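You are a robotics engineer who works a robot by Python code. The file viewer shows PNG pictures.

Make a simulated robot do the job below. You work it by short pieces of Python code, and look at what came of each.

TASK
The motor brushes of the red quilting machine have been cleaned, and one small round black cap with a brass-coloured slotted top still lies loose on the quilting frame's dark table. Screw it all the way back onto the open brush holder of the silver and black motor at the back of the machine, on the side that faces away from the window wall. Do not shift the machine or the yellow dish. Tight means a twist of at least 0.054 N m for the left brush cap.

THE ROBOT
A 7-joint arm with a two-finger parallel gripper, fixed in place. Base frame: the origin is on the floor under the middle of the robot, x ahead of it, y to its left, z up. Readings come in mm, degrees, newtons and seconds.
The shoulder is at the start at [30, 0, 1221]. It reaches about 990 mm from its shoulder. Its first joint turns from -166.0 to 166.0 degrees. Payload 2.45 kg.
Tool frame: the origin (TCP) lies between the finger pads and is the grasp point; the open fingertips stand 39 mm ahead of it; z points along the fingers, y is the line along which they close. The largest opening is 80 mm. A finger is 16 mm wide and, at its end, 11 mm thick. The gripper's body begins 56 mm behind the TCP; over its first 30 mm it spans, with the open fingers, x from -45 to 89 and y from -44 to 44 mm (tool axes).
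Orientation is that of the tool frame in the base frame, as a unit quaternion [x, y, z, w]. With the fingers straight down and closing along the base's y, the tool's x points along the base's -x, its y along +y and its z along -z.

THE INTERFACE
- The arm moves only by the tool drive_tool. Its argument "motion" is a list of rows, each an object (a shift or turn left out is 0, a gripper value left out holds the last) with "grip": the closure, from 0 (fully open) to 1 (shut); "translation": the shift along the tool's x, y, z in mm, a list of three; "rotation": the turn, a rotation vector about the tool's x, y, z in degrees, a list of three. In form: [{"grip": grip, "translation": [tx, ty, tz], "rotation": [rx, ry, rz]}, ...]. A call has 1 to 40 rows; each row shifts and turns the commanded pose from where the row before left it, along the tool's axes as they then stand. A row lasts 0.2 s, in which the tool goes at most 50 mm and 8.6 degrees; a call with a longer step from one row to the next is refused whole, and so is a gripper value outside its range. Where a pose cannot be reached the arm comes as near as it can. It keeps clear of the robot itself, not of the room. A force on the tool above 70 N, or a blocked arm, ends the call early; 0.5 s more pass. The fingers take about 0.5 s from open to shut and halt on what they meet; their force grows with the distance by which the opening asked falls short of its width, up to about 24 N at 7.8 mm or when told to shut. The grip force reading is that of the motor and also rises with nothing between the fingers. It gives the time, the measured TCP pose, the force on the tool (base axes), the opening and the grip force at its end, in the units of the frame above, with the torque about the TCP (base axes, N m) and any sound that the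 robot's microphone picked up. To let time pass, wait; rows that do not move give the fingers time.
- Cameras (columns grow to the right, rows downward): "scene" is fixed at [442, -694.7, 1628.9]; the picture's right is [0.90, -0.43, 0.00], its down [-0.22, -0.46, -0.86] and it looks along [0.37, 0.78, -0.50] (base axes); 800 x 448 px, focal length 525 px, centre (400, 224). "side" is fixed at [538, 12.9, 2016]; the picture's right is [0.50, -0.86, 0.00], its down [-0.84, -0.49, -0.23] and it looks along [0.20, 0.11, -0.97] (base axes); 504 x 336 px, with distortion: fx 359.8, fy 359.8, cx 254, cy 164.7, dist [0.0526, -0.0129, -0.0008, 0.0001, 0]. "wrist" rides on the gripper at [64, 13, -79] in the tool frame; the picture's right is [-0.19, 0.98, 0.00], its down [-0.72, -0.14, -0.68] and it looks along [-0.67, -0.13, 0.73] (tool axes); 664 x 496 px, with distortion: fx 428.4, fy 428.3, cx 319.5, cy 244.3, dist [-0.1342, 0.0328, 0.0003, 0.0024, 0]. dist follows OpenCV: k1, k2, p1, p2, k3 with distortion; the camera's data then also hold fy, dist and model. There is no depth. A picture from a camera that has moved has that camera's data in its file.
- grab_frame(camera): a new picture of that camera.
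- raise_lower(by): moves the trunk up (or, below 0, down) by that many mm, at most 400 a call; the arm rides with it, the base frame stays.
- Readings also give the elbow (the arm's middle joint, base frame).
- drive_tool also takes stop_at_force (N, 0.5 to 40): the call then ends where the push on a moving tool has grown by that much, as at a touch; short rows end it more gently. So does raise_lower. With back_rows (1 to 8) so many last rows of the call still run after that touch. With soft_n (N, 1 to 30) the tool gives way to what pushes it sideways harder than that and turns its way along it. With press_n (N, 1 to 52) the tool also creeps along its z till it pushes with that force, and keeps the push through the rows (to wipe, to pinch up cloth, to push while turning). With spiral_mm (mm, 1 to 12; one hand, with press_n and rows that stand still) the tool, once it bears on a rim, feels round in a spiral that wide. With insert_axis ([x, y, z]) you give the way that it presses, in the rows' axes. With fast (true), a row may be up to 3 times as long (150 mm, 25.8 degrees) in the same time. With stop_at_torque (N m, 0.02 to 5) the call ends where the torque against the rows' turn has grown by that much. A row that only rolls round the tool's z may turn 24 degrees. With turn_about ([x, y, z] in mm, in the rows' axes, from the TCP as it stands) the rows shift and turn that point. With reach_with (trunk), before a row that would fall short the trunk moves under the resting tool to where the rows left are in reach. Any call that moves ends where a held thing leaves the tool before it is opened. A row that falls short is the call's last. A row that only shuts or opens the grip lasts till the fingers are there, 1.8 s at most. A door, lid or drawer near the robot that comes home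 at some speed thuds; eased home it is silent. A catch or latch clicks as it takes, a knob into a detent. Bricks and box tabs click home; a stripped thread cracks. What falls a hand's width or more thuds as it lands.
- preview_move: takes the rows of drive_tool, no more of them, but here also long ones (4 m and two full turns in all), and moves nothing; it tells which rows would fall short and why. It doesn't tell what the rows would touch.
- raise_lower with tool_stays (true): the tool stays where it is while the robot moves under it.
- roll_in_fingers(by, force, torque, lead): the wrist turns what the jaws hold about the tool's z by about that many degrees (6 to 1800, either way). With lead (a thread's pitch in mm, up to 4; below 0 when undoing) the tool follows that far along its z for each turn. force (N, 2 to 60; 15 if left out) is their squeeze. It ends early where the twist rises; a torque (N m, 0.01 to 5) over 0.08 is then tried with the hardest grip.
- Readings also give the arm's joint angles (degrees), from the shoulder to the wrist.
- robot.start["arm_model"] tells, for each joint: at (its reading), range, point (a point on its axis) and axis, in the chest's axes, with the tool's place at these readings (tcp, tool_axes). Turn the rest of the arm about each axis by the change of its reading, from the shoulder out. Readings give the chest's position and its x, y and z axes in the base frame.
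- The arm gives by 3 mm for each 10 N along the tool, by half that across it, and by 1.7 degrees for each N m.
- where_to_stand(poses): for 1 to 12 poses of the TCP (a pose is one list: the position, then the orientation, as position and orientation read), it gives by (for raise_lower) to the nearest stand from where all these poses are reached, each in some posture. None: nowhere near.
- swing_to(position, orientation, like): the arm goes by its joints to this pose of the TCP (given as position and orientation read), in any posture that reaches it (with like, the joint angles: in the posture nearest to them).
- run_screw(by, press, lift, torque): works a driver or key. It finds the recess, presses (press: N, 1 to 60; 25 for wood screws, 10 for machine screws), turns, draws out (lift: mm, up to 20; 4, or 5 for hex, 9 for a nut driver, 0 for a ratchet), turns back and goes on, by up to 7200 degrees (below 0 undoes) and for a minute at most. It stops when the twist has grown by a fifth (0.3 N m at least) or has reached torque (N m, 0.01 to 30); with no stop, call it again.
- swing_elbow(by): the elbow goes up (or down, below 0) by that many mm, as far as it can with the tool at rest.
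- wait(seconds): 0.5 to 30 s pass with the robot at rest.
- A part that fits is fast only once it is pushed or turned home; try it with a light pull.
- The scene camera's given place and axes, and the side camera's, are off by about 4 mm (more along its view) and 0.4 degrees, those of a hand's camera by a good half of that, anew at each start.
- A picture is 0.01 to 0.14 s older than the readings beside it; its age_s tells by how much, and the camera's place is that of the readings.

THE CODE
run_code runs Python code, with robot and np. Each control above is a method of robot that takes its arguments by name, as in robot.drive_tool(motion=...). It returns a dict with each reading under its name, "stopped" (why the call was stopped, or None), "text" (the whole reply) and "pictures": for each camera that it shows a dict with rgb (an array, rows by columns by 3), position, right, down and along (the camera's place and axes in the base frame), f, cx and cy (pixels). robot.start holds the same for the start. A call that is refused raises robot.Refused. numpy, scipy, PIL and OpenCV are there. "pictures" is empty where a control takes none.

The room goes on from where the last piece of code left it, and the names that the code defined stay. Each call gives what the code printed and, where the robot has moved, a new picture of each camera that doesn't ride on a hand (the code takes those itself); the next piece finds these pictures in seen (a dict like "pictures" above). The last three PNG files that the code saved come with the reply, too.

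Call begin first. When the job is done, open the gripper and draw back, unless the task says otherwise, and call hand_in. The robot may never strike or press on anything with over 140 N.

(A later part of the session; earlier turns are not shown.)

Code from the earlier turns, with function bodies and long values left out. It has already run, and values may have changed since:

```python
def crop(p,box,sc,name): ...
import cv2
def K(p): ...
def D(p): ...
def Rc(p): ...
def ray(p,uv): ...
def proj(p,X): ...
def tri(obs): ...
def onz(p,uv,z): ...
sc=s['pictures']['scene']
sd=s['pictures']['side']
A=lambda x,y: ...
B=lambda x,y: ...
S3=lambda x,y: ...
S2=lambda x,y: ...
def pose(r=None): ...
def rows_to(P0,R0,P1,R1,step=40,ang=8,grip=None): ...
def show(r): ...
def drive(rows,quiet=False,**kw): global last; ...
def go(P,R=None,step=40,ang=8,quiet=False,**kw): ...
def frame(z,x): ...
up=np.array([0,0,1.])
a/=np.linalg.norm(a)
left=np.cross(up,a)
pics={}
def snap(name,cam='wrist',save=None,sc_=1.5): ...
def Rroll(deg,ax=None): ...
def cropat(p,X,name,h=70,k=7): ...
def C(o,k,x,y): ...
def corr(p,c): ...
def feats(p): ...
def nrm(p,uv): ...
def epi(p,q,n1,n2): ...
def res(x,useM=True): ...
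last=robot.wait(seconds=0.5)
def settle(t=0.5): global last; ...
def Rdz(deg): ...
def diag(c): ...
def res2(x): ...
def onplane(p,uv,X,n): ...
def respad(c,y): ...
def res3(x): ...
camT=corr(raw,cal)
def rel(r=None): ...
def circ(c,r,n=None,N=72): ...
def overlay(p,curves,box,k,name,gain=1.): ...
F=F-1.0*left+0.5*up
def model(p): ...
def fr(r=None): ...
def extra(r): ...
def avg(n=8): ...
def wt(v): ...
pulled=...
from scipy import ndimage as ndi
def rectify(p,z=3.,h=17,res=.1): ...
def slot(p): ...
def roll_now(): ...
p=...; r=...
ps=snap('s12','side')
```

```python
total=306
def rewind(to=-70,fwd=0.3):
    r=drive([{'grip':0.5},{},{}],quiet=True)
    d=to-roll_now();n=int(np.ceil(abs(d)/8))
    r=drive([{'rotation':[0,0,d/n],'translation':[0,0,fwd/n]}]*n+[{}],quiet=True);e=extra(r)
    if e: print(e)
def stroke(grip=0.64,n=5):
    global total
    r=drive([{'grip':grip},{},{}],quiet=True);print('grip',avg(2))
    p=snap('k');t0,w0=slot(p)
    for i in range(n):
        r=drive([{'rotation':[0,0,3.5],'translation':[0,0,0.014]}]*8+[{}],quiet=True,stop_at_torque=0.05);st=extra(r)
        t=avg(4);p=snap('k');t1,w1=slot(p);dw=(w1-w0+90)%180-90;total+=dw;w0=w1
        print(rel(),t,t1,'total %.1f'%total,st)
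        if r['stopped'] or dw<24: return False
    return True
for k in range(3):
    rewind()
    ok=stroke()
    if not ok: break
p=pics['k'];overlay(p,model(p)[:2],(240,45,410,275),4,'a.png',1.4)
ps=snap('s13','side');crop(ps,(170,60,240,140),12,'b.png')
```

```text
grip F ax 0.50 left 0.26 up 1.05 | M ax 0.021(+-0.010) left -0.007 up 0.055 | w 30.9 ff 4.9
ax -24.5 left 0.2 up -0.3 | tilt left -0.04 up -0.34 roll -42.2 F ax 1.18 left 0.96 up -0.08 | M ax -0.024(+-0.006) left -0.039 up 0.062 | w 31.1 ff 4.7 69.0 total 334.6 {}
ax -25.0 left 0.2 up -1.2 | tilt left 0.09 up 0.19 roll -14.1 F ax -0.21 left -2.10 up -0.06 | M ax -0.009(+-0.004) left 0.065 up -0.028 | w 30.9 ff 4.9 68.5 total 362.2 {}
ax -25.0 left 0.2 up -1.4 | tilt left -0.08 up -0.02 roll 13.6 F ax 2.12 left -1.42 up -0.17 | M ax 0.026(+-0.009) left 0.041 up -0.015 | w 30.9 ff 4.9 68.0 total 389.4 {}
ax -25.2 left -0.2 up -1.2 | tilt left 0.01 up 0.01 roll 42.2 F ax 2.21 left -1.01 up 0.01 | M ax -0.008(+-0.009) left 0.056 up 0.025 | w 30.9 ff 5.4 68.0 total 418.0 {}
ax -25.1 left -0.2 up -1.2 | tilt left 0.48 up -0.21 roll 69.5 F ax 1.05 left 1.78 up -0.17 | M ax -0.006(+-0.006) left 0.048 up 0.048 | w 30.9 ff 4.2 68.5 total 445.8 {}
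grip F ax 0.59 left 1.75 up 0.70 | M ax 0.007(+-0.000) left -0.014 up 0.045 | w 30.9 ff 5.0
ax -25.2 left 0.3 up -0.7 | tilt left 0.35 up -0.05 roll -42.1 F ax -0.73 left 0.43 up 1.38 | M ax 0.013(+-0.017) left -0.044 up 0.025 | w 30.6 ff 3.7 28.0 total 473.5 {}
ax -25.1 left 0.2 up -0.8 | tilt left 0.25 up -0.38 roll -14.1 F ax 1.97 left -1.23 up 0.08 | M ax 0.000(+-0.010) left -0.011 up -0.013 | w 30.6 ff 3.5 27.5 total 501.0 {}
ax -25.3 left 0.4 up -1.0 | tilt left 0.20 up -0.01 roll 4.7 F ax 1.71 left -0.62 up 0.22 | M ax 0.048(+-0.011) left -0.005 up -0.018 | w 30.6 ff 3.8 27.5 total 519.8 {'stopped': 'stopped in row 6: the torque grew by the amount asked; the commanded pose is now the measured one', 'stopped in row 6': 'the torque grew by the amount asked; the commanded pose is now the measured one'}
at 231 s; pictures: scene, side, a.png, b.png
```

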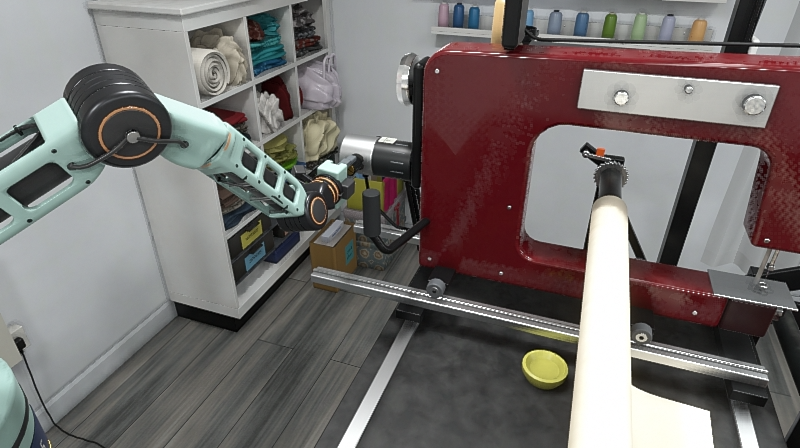

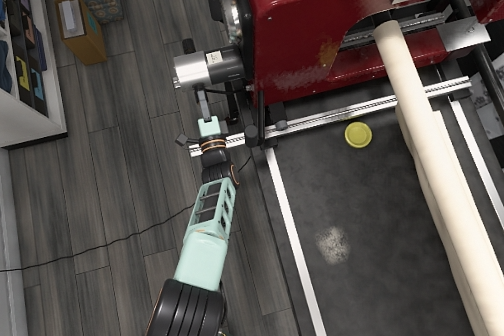

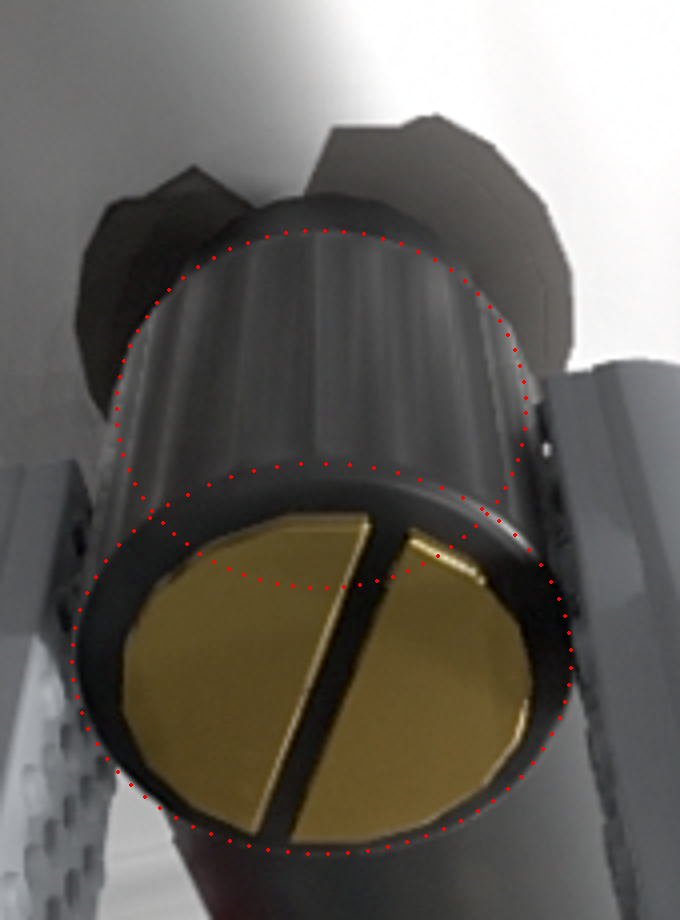

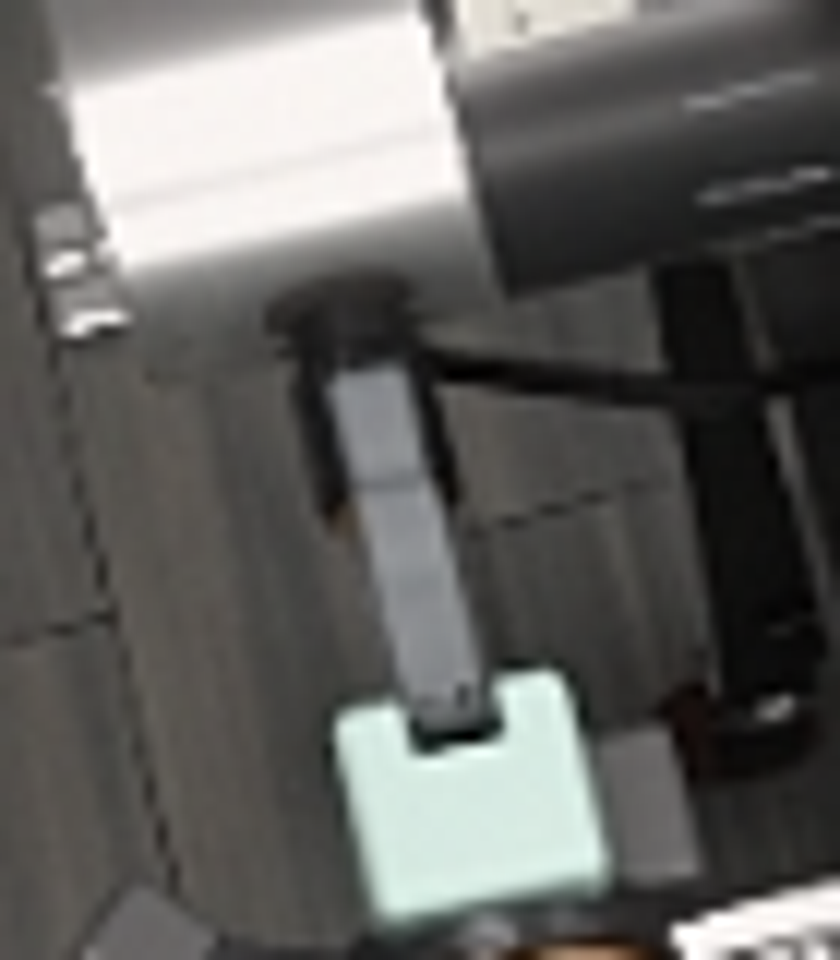

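```python
print(avg(16))
w0=slot(pics['k'])[1]
def avgm(n):
    ms=[];fs=[]
    for i in range(n):
        r=settle(0.5);ms.append(np.array(r['moment'])@a);fs.append(r['mean force'])
        if extra(r): print('!',extra(r))
    f=np.mean(fs,0)
    return np.mean(ms),np.std(ms)/np.sqrt(n),(f@a,f@left,f[2])
for i in range(5):
    r=drive([{'rotation':[0,0,0.75]}]*2+[{}],quiet=True);e=extra(r)
    m,se,f=avgm(12);p=snap('k');t1,w1=slot(p);dw=(w1-w0+90)%180-90;total+=dw;w0=w1
    print('roll %.1f M %.3f +- %.3f'%(roll_now(),m,se),np.round(f,2),t1,'total %.1f'%total,'ff',last['finger_force'],e)
    if m<-0.07: break
```

```text
F ax 1.32 left -0.12 up 0.04 | M ax 0.019(+-0.006) left 0.004 up -0.004 | w 30.6 ff 3.9
roll 6.0 M -0.014 +- 0.004 [2.71 0.04 0.14] 26.5 total 520.1 ff 4.1 {}
roll 7.7 M 0.005 +- 0.004 [ 2.04 -1.09 -0.05] 26.0 total 521.3 ff 3.7 {}
roll 9.2 M -0.030 +- 0.005 [-1.12  0.71  0.07] 25.5 total 522.3 ff 3.2 {}
roll 10.7 M -0.046 +- 0.007 [-1.25  0.9   0.05] 25.5 total 523.8 ff 3.8 {}
roll 11.9 M -0.047 +- 0.006 [-0.13 -2.12  0.  ] 25.0 total 524.5 ff 3.7 {}
at 274 s; pictures: scene, side
```

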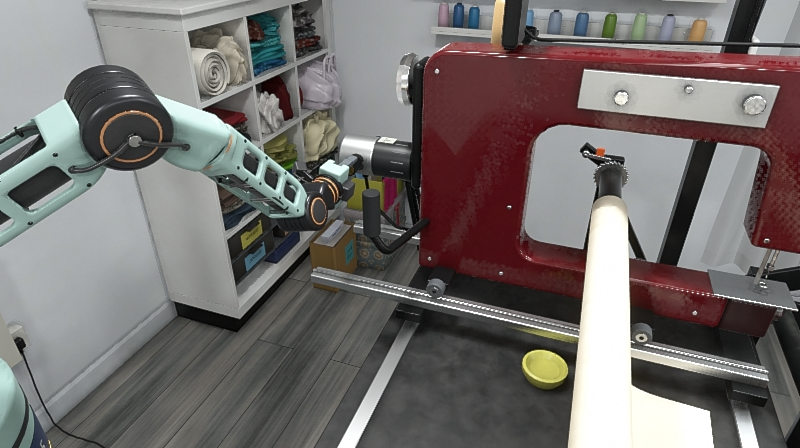

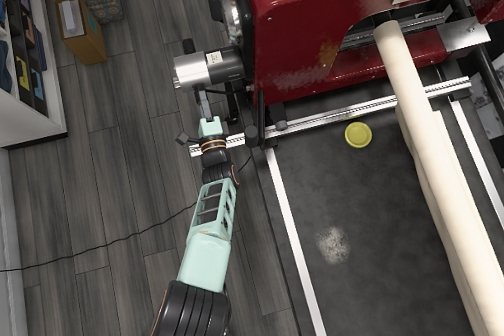

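```python
r=drive([{'grip':0.5},{},{}],quiet=True);print('open',avg(12))
r=drive([{'grip':0.66},{},{}],quiet=True);print('shut',avg(8))
p=snap('k');t1,w1=slot(p);print(t1,w1,w0);total+=(w1-w0+90)%180-90;w0=w1
for i in range(8):
    r=drive([{'rotation':[0,0,0.75]}]*2+[{}],quiet=True);e=extra(r)
    m,se,f=avgm(12);p=snap('k');t1,w1=slot(p);dw=(w1-w0+90)%180-90;total+=dw;w0=w1
    print('roll %.1f M %.3f +- %.3f'%(roll_now(),m,se),np.round(f,2),t1,'total %.1f'%total,'ff',last['finger_force'],e)
    if m<-0.075 or e: break
```

```text
open F ax 0.05 left -0.07 up 0.08 | M ax 0.006(+-0.007) left -0.002 up -0.004 | w 40.0 ff 0.1
shut F ax 2.32 left -1.07 up -0.07 | M ax -0.009(+-0.006) left -0.016 up -0.009 | w 30.7 ff 9.5
24.5 36.9 36.9
roll 13.5 M -0.065 +- 0.007 [ 2.24 -1.33 -0.1 ] 24.5 total 525.6 ff 9.6 {}
roll 15.1 M -0.042 +- 0.006 [1.2  1.81 0.11] 24.5 total 527.2 ff 9.5 {}
roll 16.6 M -0.048 +- 0.005 [ 1.21  2.02 -0.01] 24.5 total 528.7 ff 9.5 {}
roll 18.3 M -0.034 +- 0.006 [1.25 1.9  0.01] 24.0 total 529.9 ff 9.0 {}
roll 19.4 M -0.046 +- 0.007 [ 2.12 -1.03 -0.05] 24.0 total 531.0 ff 9.4 {}
roll 21.1 M -0.062 +- 0.007 [ 1.03 -2.11  0.06] 24.0 total 532.7 ff 9.6 {}
roll 22.6 M -0.053 +- 0.007 [ 1.74 -0.86 -0.03] 24.0 total 534.2 ff 9.4 {}
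roll 24.2 M -0.071 +- 0.005 [-0.93 -1.89 -0.12] 24.0 total 535.8 ff 9.5 {}
at 342 s; pictures: scene, side
```

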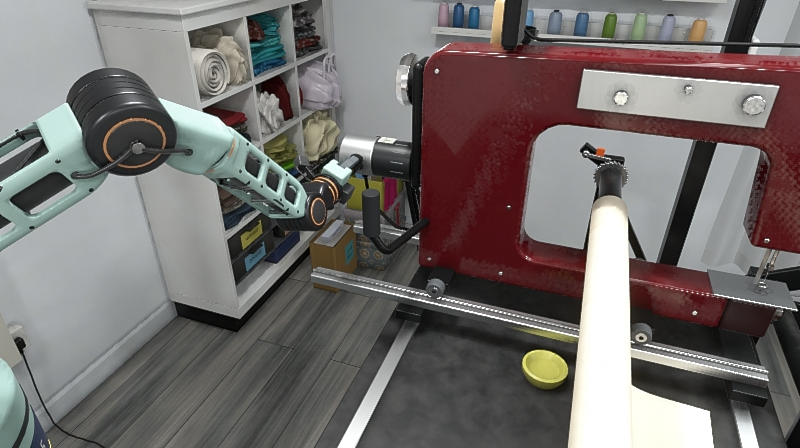

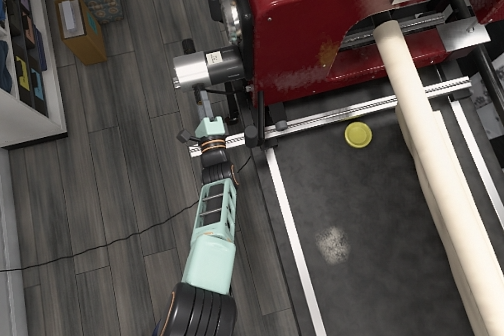

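```python
for i in range(8):
    r=drive([{'rotation':[0,0,0.75]}]*2+[{}],quiet=True);e=extra(r)
    m,se,f=avgm(12);p=snap('k');t1,w1=slot(p);dw=(w1-w0+90)%180-90;total+=dw;w0=w1
    print('roll %.1f M %.3f +- %.3f'%(roll_now(),m,se),np.round(f,2),t1,'total %.1f'%total,'ff',last['finger_force'],e)
    if m<-0.088 or e: break
print(avg(16))
```

```text
roll 25.7 M -0.088 +- 0.006 [-1.97  1.35 -0.15] 23.5 total 536.8 ff 9.6 {}
F ax -1.84 left 1.35 up -0.09 | M ax -0.081(+-0.007) left 0.064 up 0.012 | w 30.7 ff 9.2
at 357 s; pictures: scene, side
```

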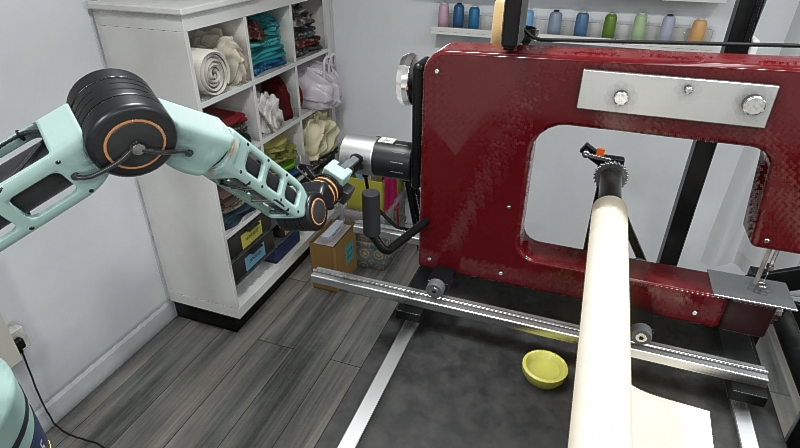

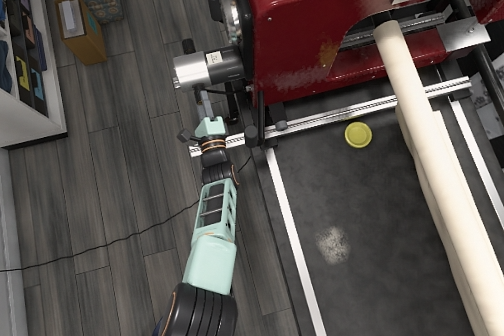

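```python
r=drive([{'grip':0.48},{},{}],quiet=True);print('open',avg(10),extra(r))
p=snap('e0');print(slot(p),w0)
r=drive([{'translation':[0,0,-5]}]*2+[{'translation':[0,0,-10]}]*4+[{}],quiet=True);print(rel(),fr(r),extra(r))
r=drive([{'grip':0.0},{}],quiet=True)
# look from the side, to see the seat
r=go(F-95*a+45*left,frame(a,left),step=15,quiet=True);print(rel(),extra(r))
Rl=frame(a*np.cos(np.radians(25))-left*np.sin(np.radians(25)),left)
r=go(F-70*a+85*left,Rl,step=15,ang=5,quiet=True);settle();print(rel(),fr(),extra(r))
p=snap('e1',save='a.png');cropat(p,F,'c.png',h=75,k=6)
ps=snap('s14','side');crop(ps,(160,25,250,125),10,'b.png')
```

```text
open F ax -0.00 left 0.04 up -0.06 | M ax -0.001(+-0.005) left -0.005 up -0.001 | w 41.1 ff 0.0 {}
(np.float64(23.5), np.float64(49.2)) 49.2
ax -76.2 left 1.2 up -1.1 | tilt left 0.31 up -0.25 roll 25.7 F ax 0.29 left -0.70 up -0.60 | M ax -0.02 left -0.01 up 0.02 | w 41.1 {}
ax -95.6 left 46.1 up 0.5 | tilt left -0.02 up 0.36 roll -0.0 {}
ax -82.7 left 62.5 up -0.9 | tilt left -11.47 up 0.00 roll 0.0 F ax 0.41 left 0.16 up -0.33 | M ax 0.01 left -0.05 up 0.00 | w 79.8 {'out of reach, approached as far as the arm can': 'row 3 (row 3: joint 5 at its end (1 is at the shoulder); short by 7.0 mm and 4.0 degrees)'}
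c.png origin 262 89 scale 6 proj [337.923 164.202]
at 369 s; pictures: scene, side, a.png, c.png, b.png
```

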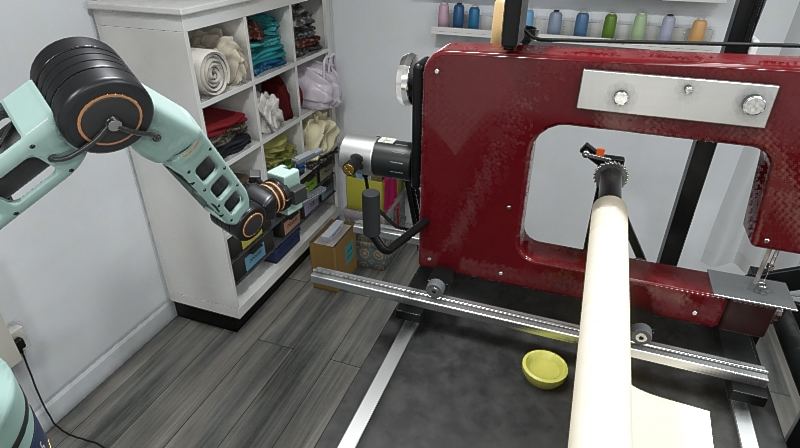

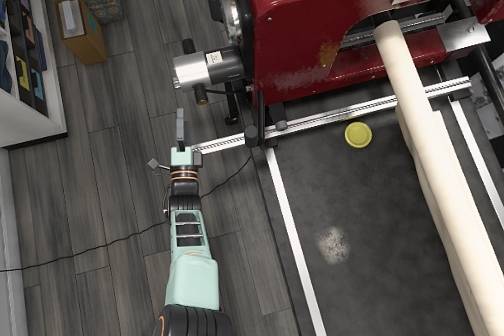

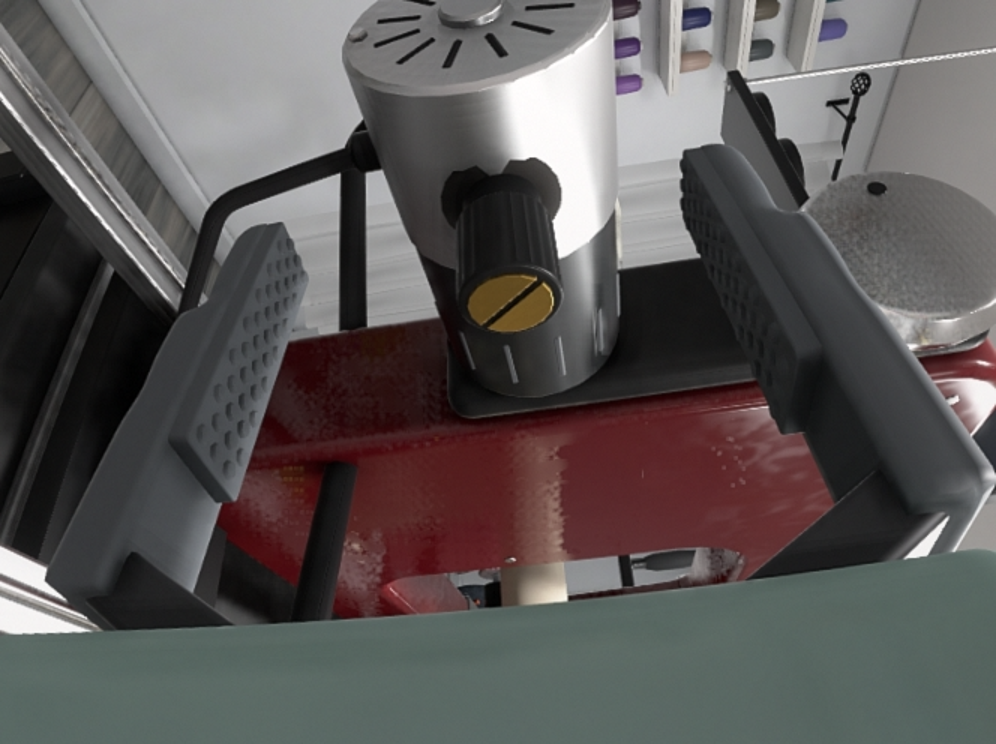

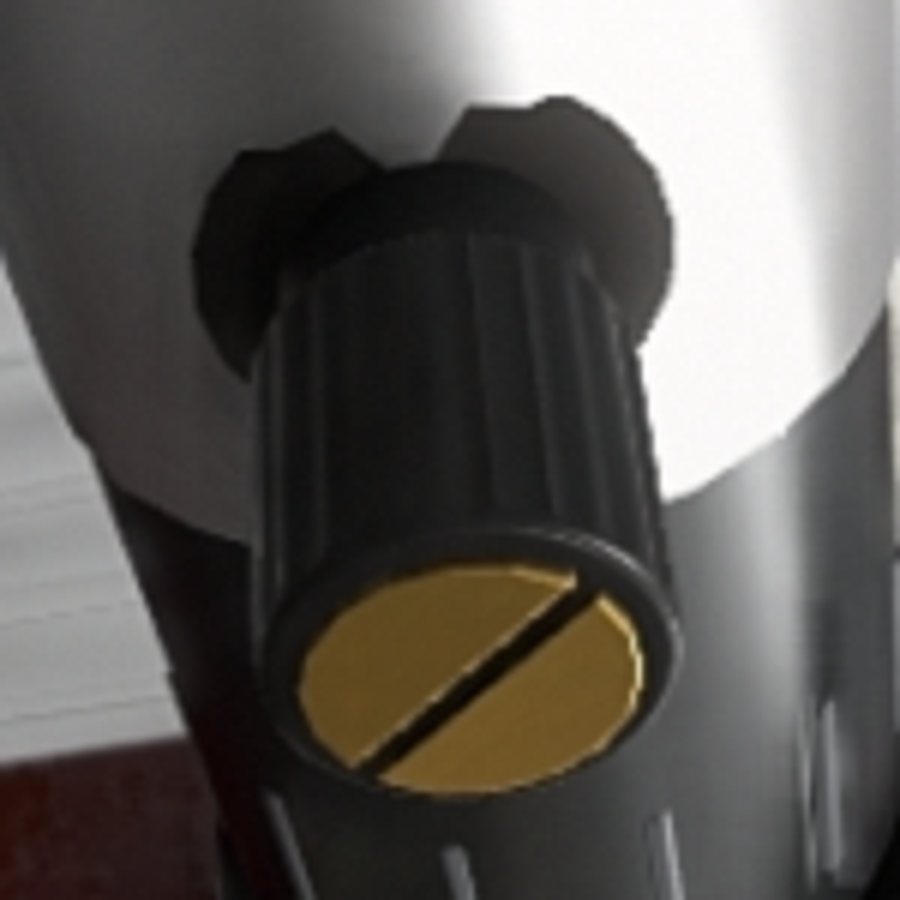

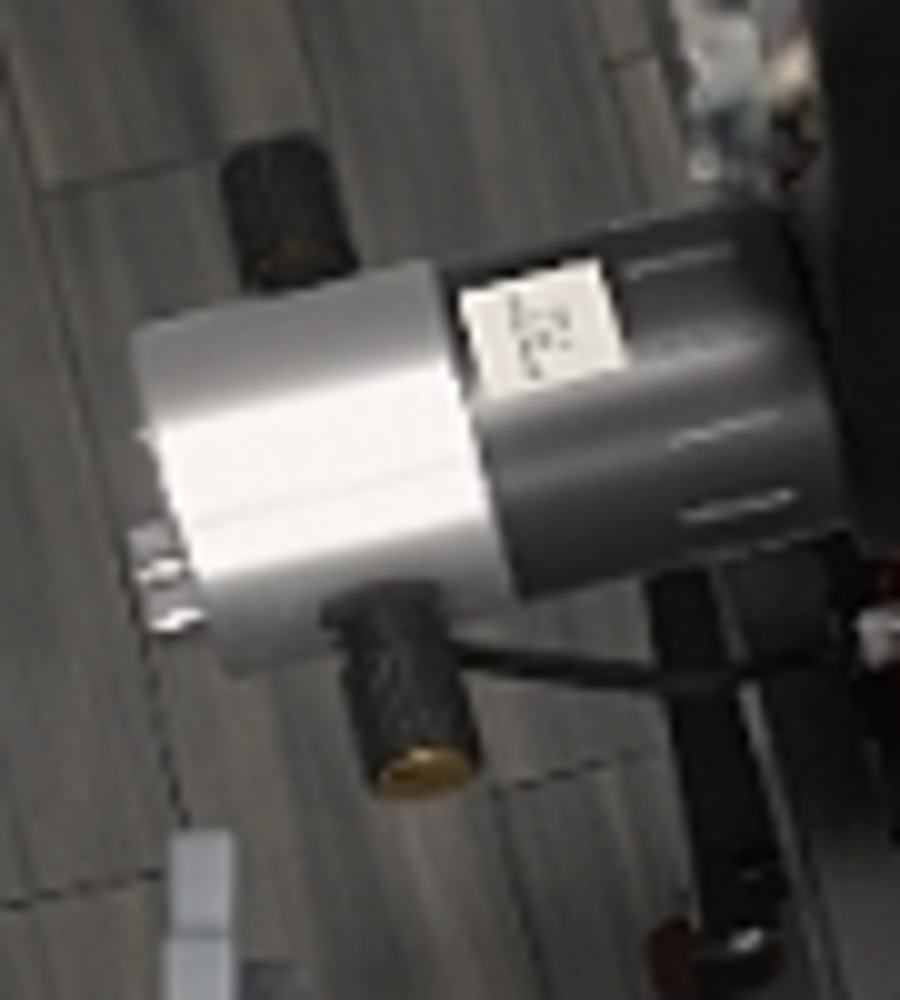

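```python
r=go(F-200*a+50*left+20*up,frame(a,left),step=25,quiet=True);settle();print(rel(),fr(),extra(r))
pe=snap('end','scene');pd=snap('end2','side')
def sh(p0,p1,box):
    g=lambda p:cv2.cvtColor(p['rgb'],cv2.COLOR_RGB2GRAY)[box[1]:box[3],box[0]:box[2]].astype(np.float32)
    return np.round(cv2.phaseCorrelate(g(p0),g(p1))[0],2)
print('machine',sh(sc,pe,(420,40,780,300)),sh(sd,pd,(240,0,400,110)))
print('dish',sh(sc,pe,(515,342,575,396)),sh(sd,pd,(338,116,378,154)))
crop(pe,(310,110,450,270),6,'a.png')
```

```text
ax -200.0 left 48.6 up 20.3 | tilt left 0.23 up -0.11 roll 0.0 F ax -0.04 left 0.20 up 0.00 | M ax -0.03 left -0.01 up -0.03 | w 79.8 {}
machine [-0.18  0.04] [-0.05  0.24]
dish [-0.   -0.03] [0.13 0.09]
at 371 s; pictures: scene, side, a.png
```

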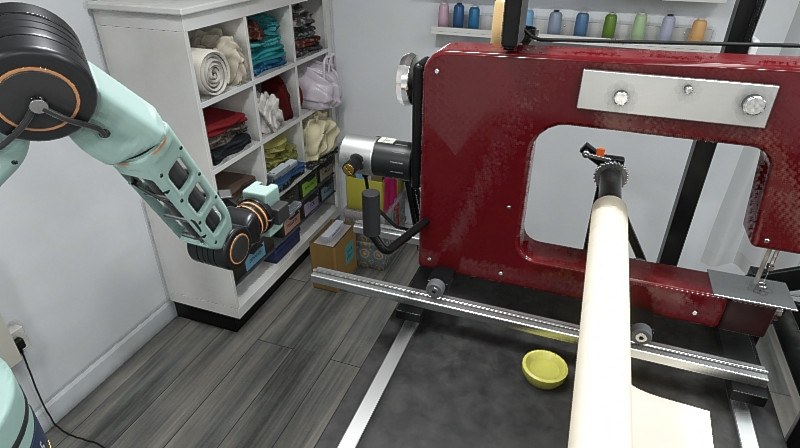

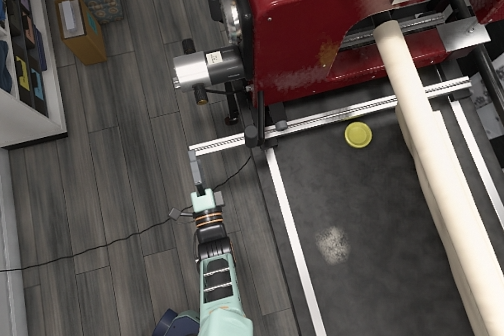

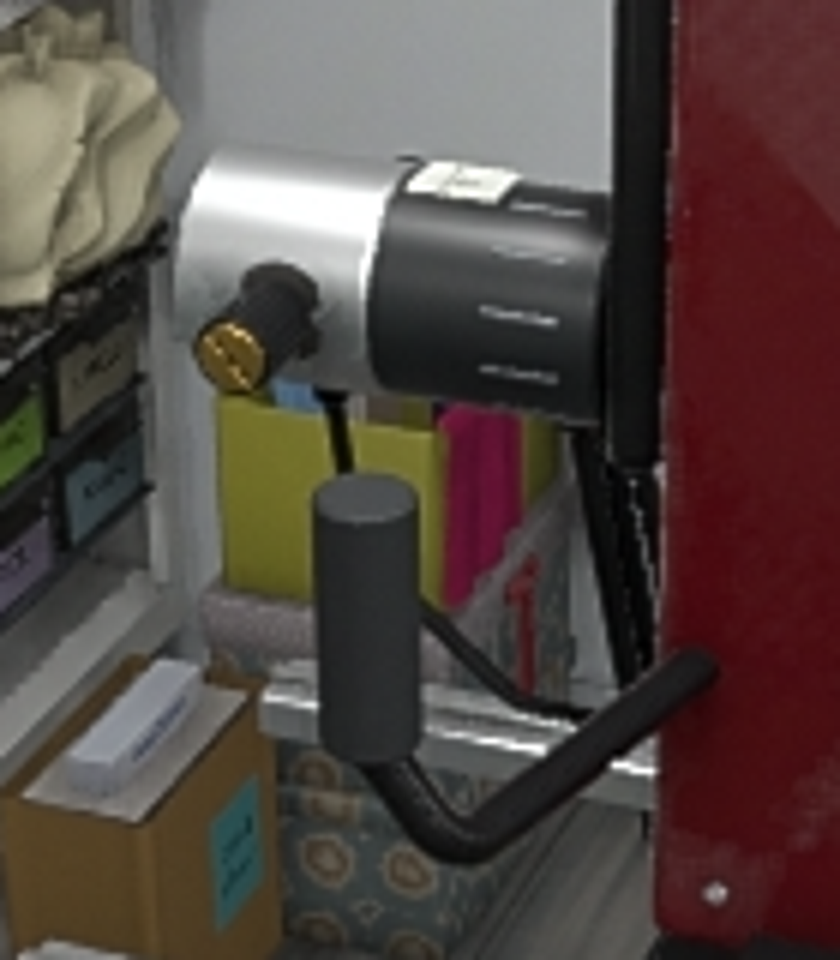

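Request:
hand_in()

```text
Handed in.
```

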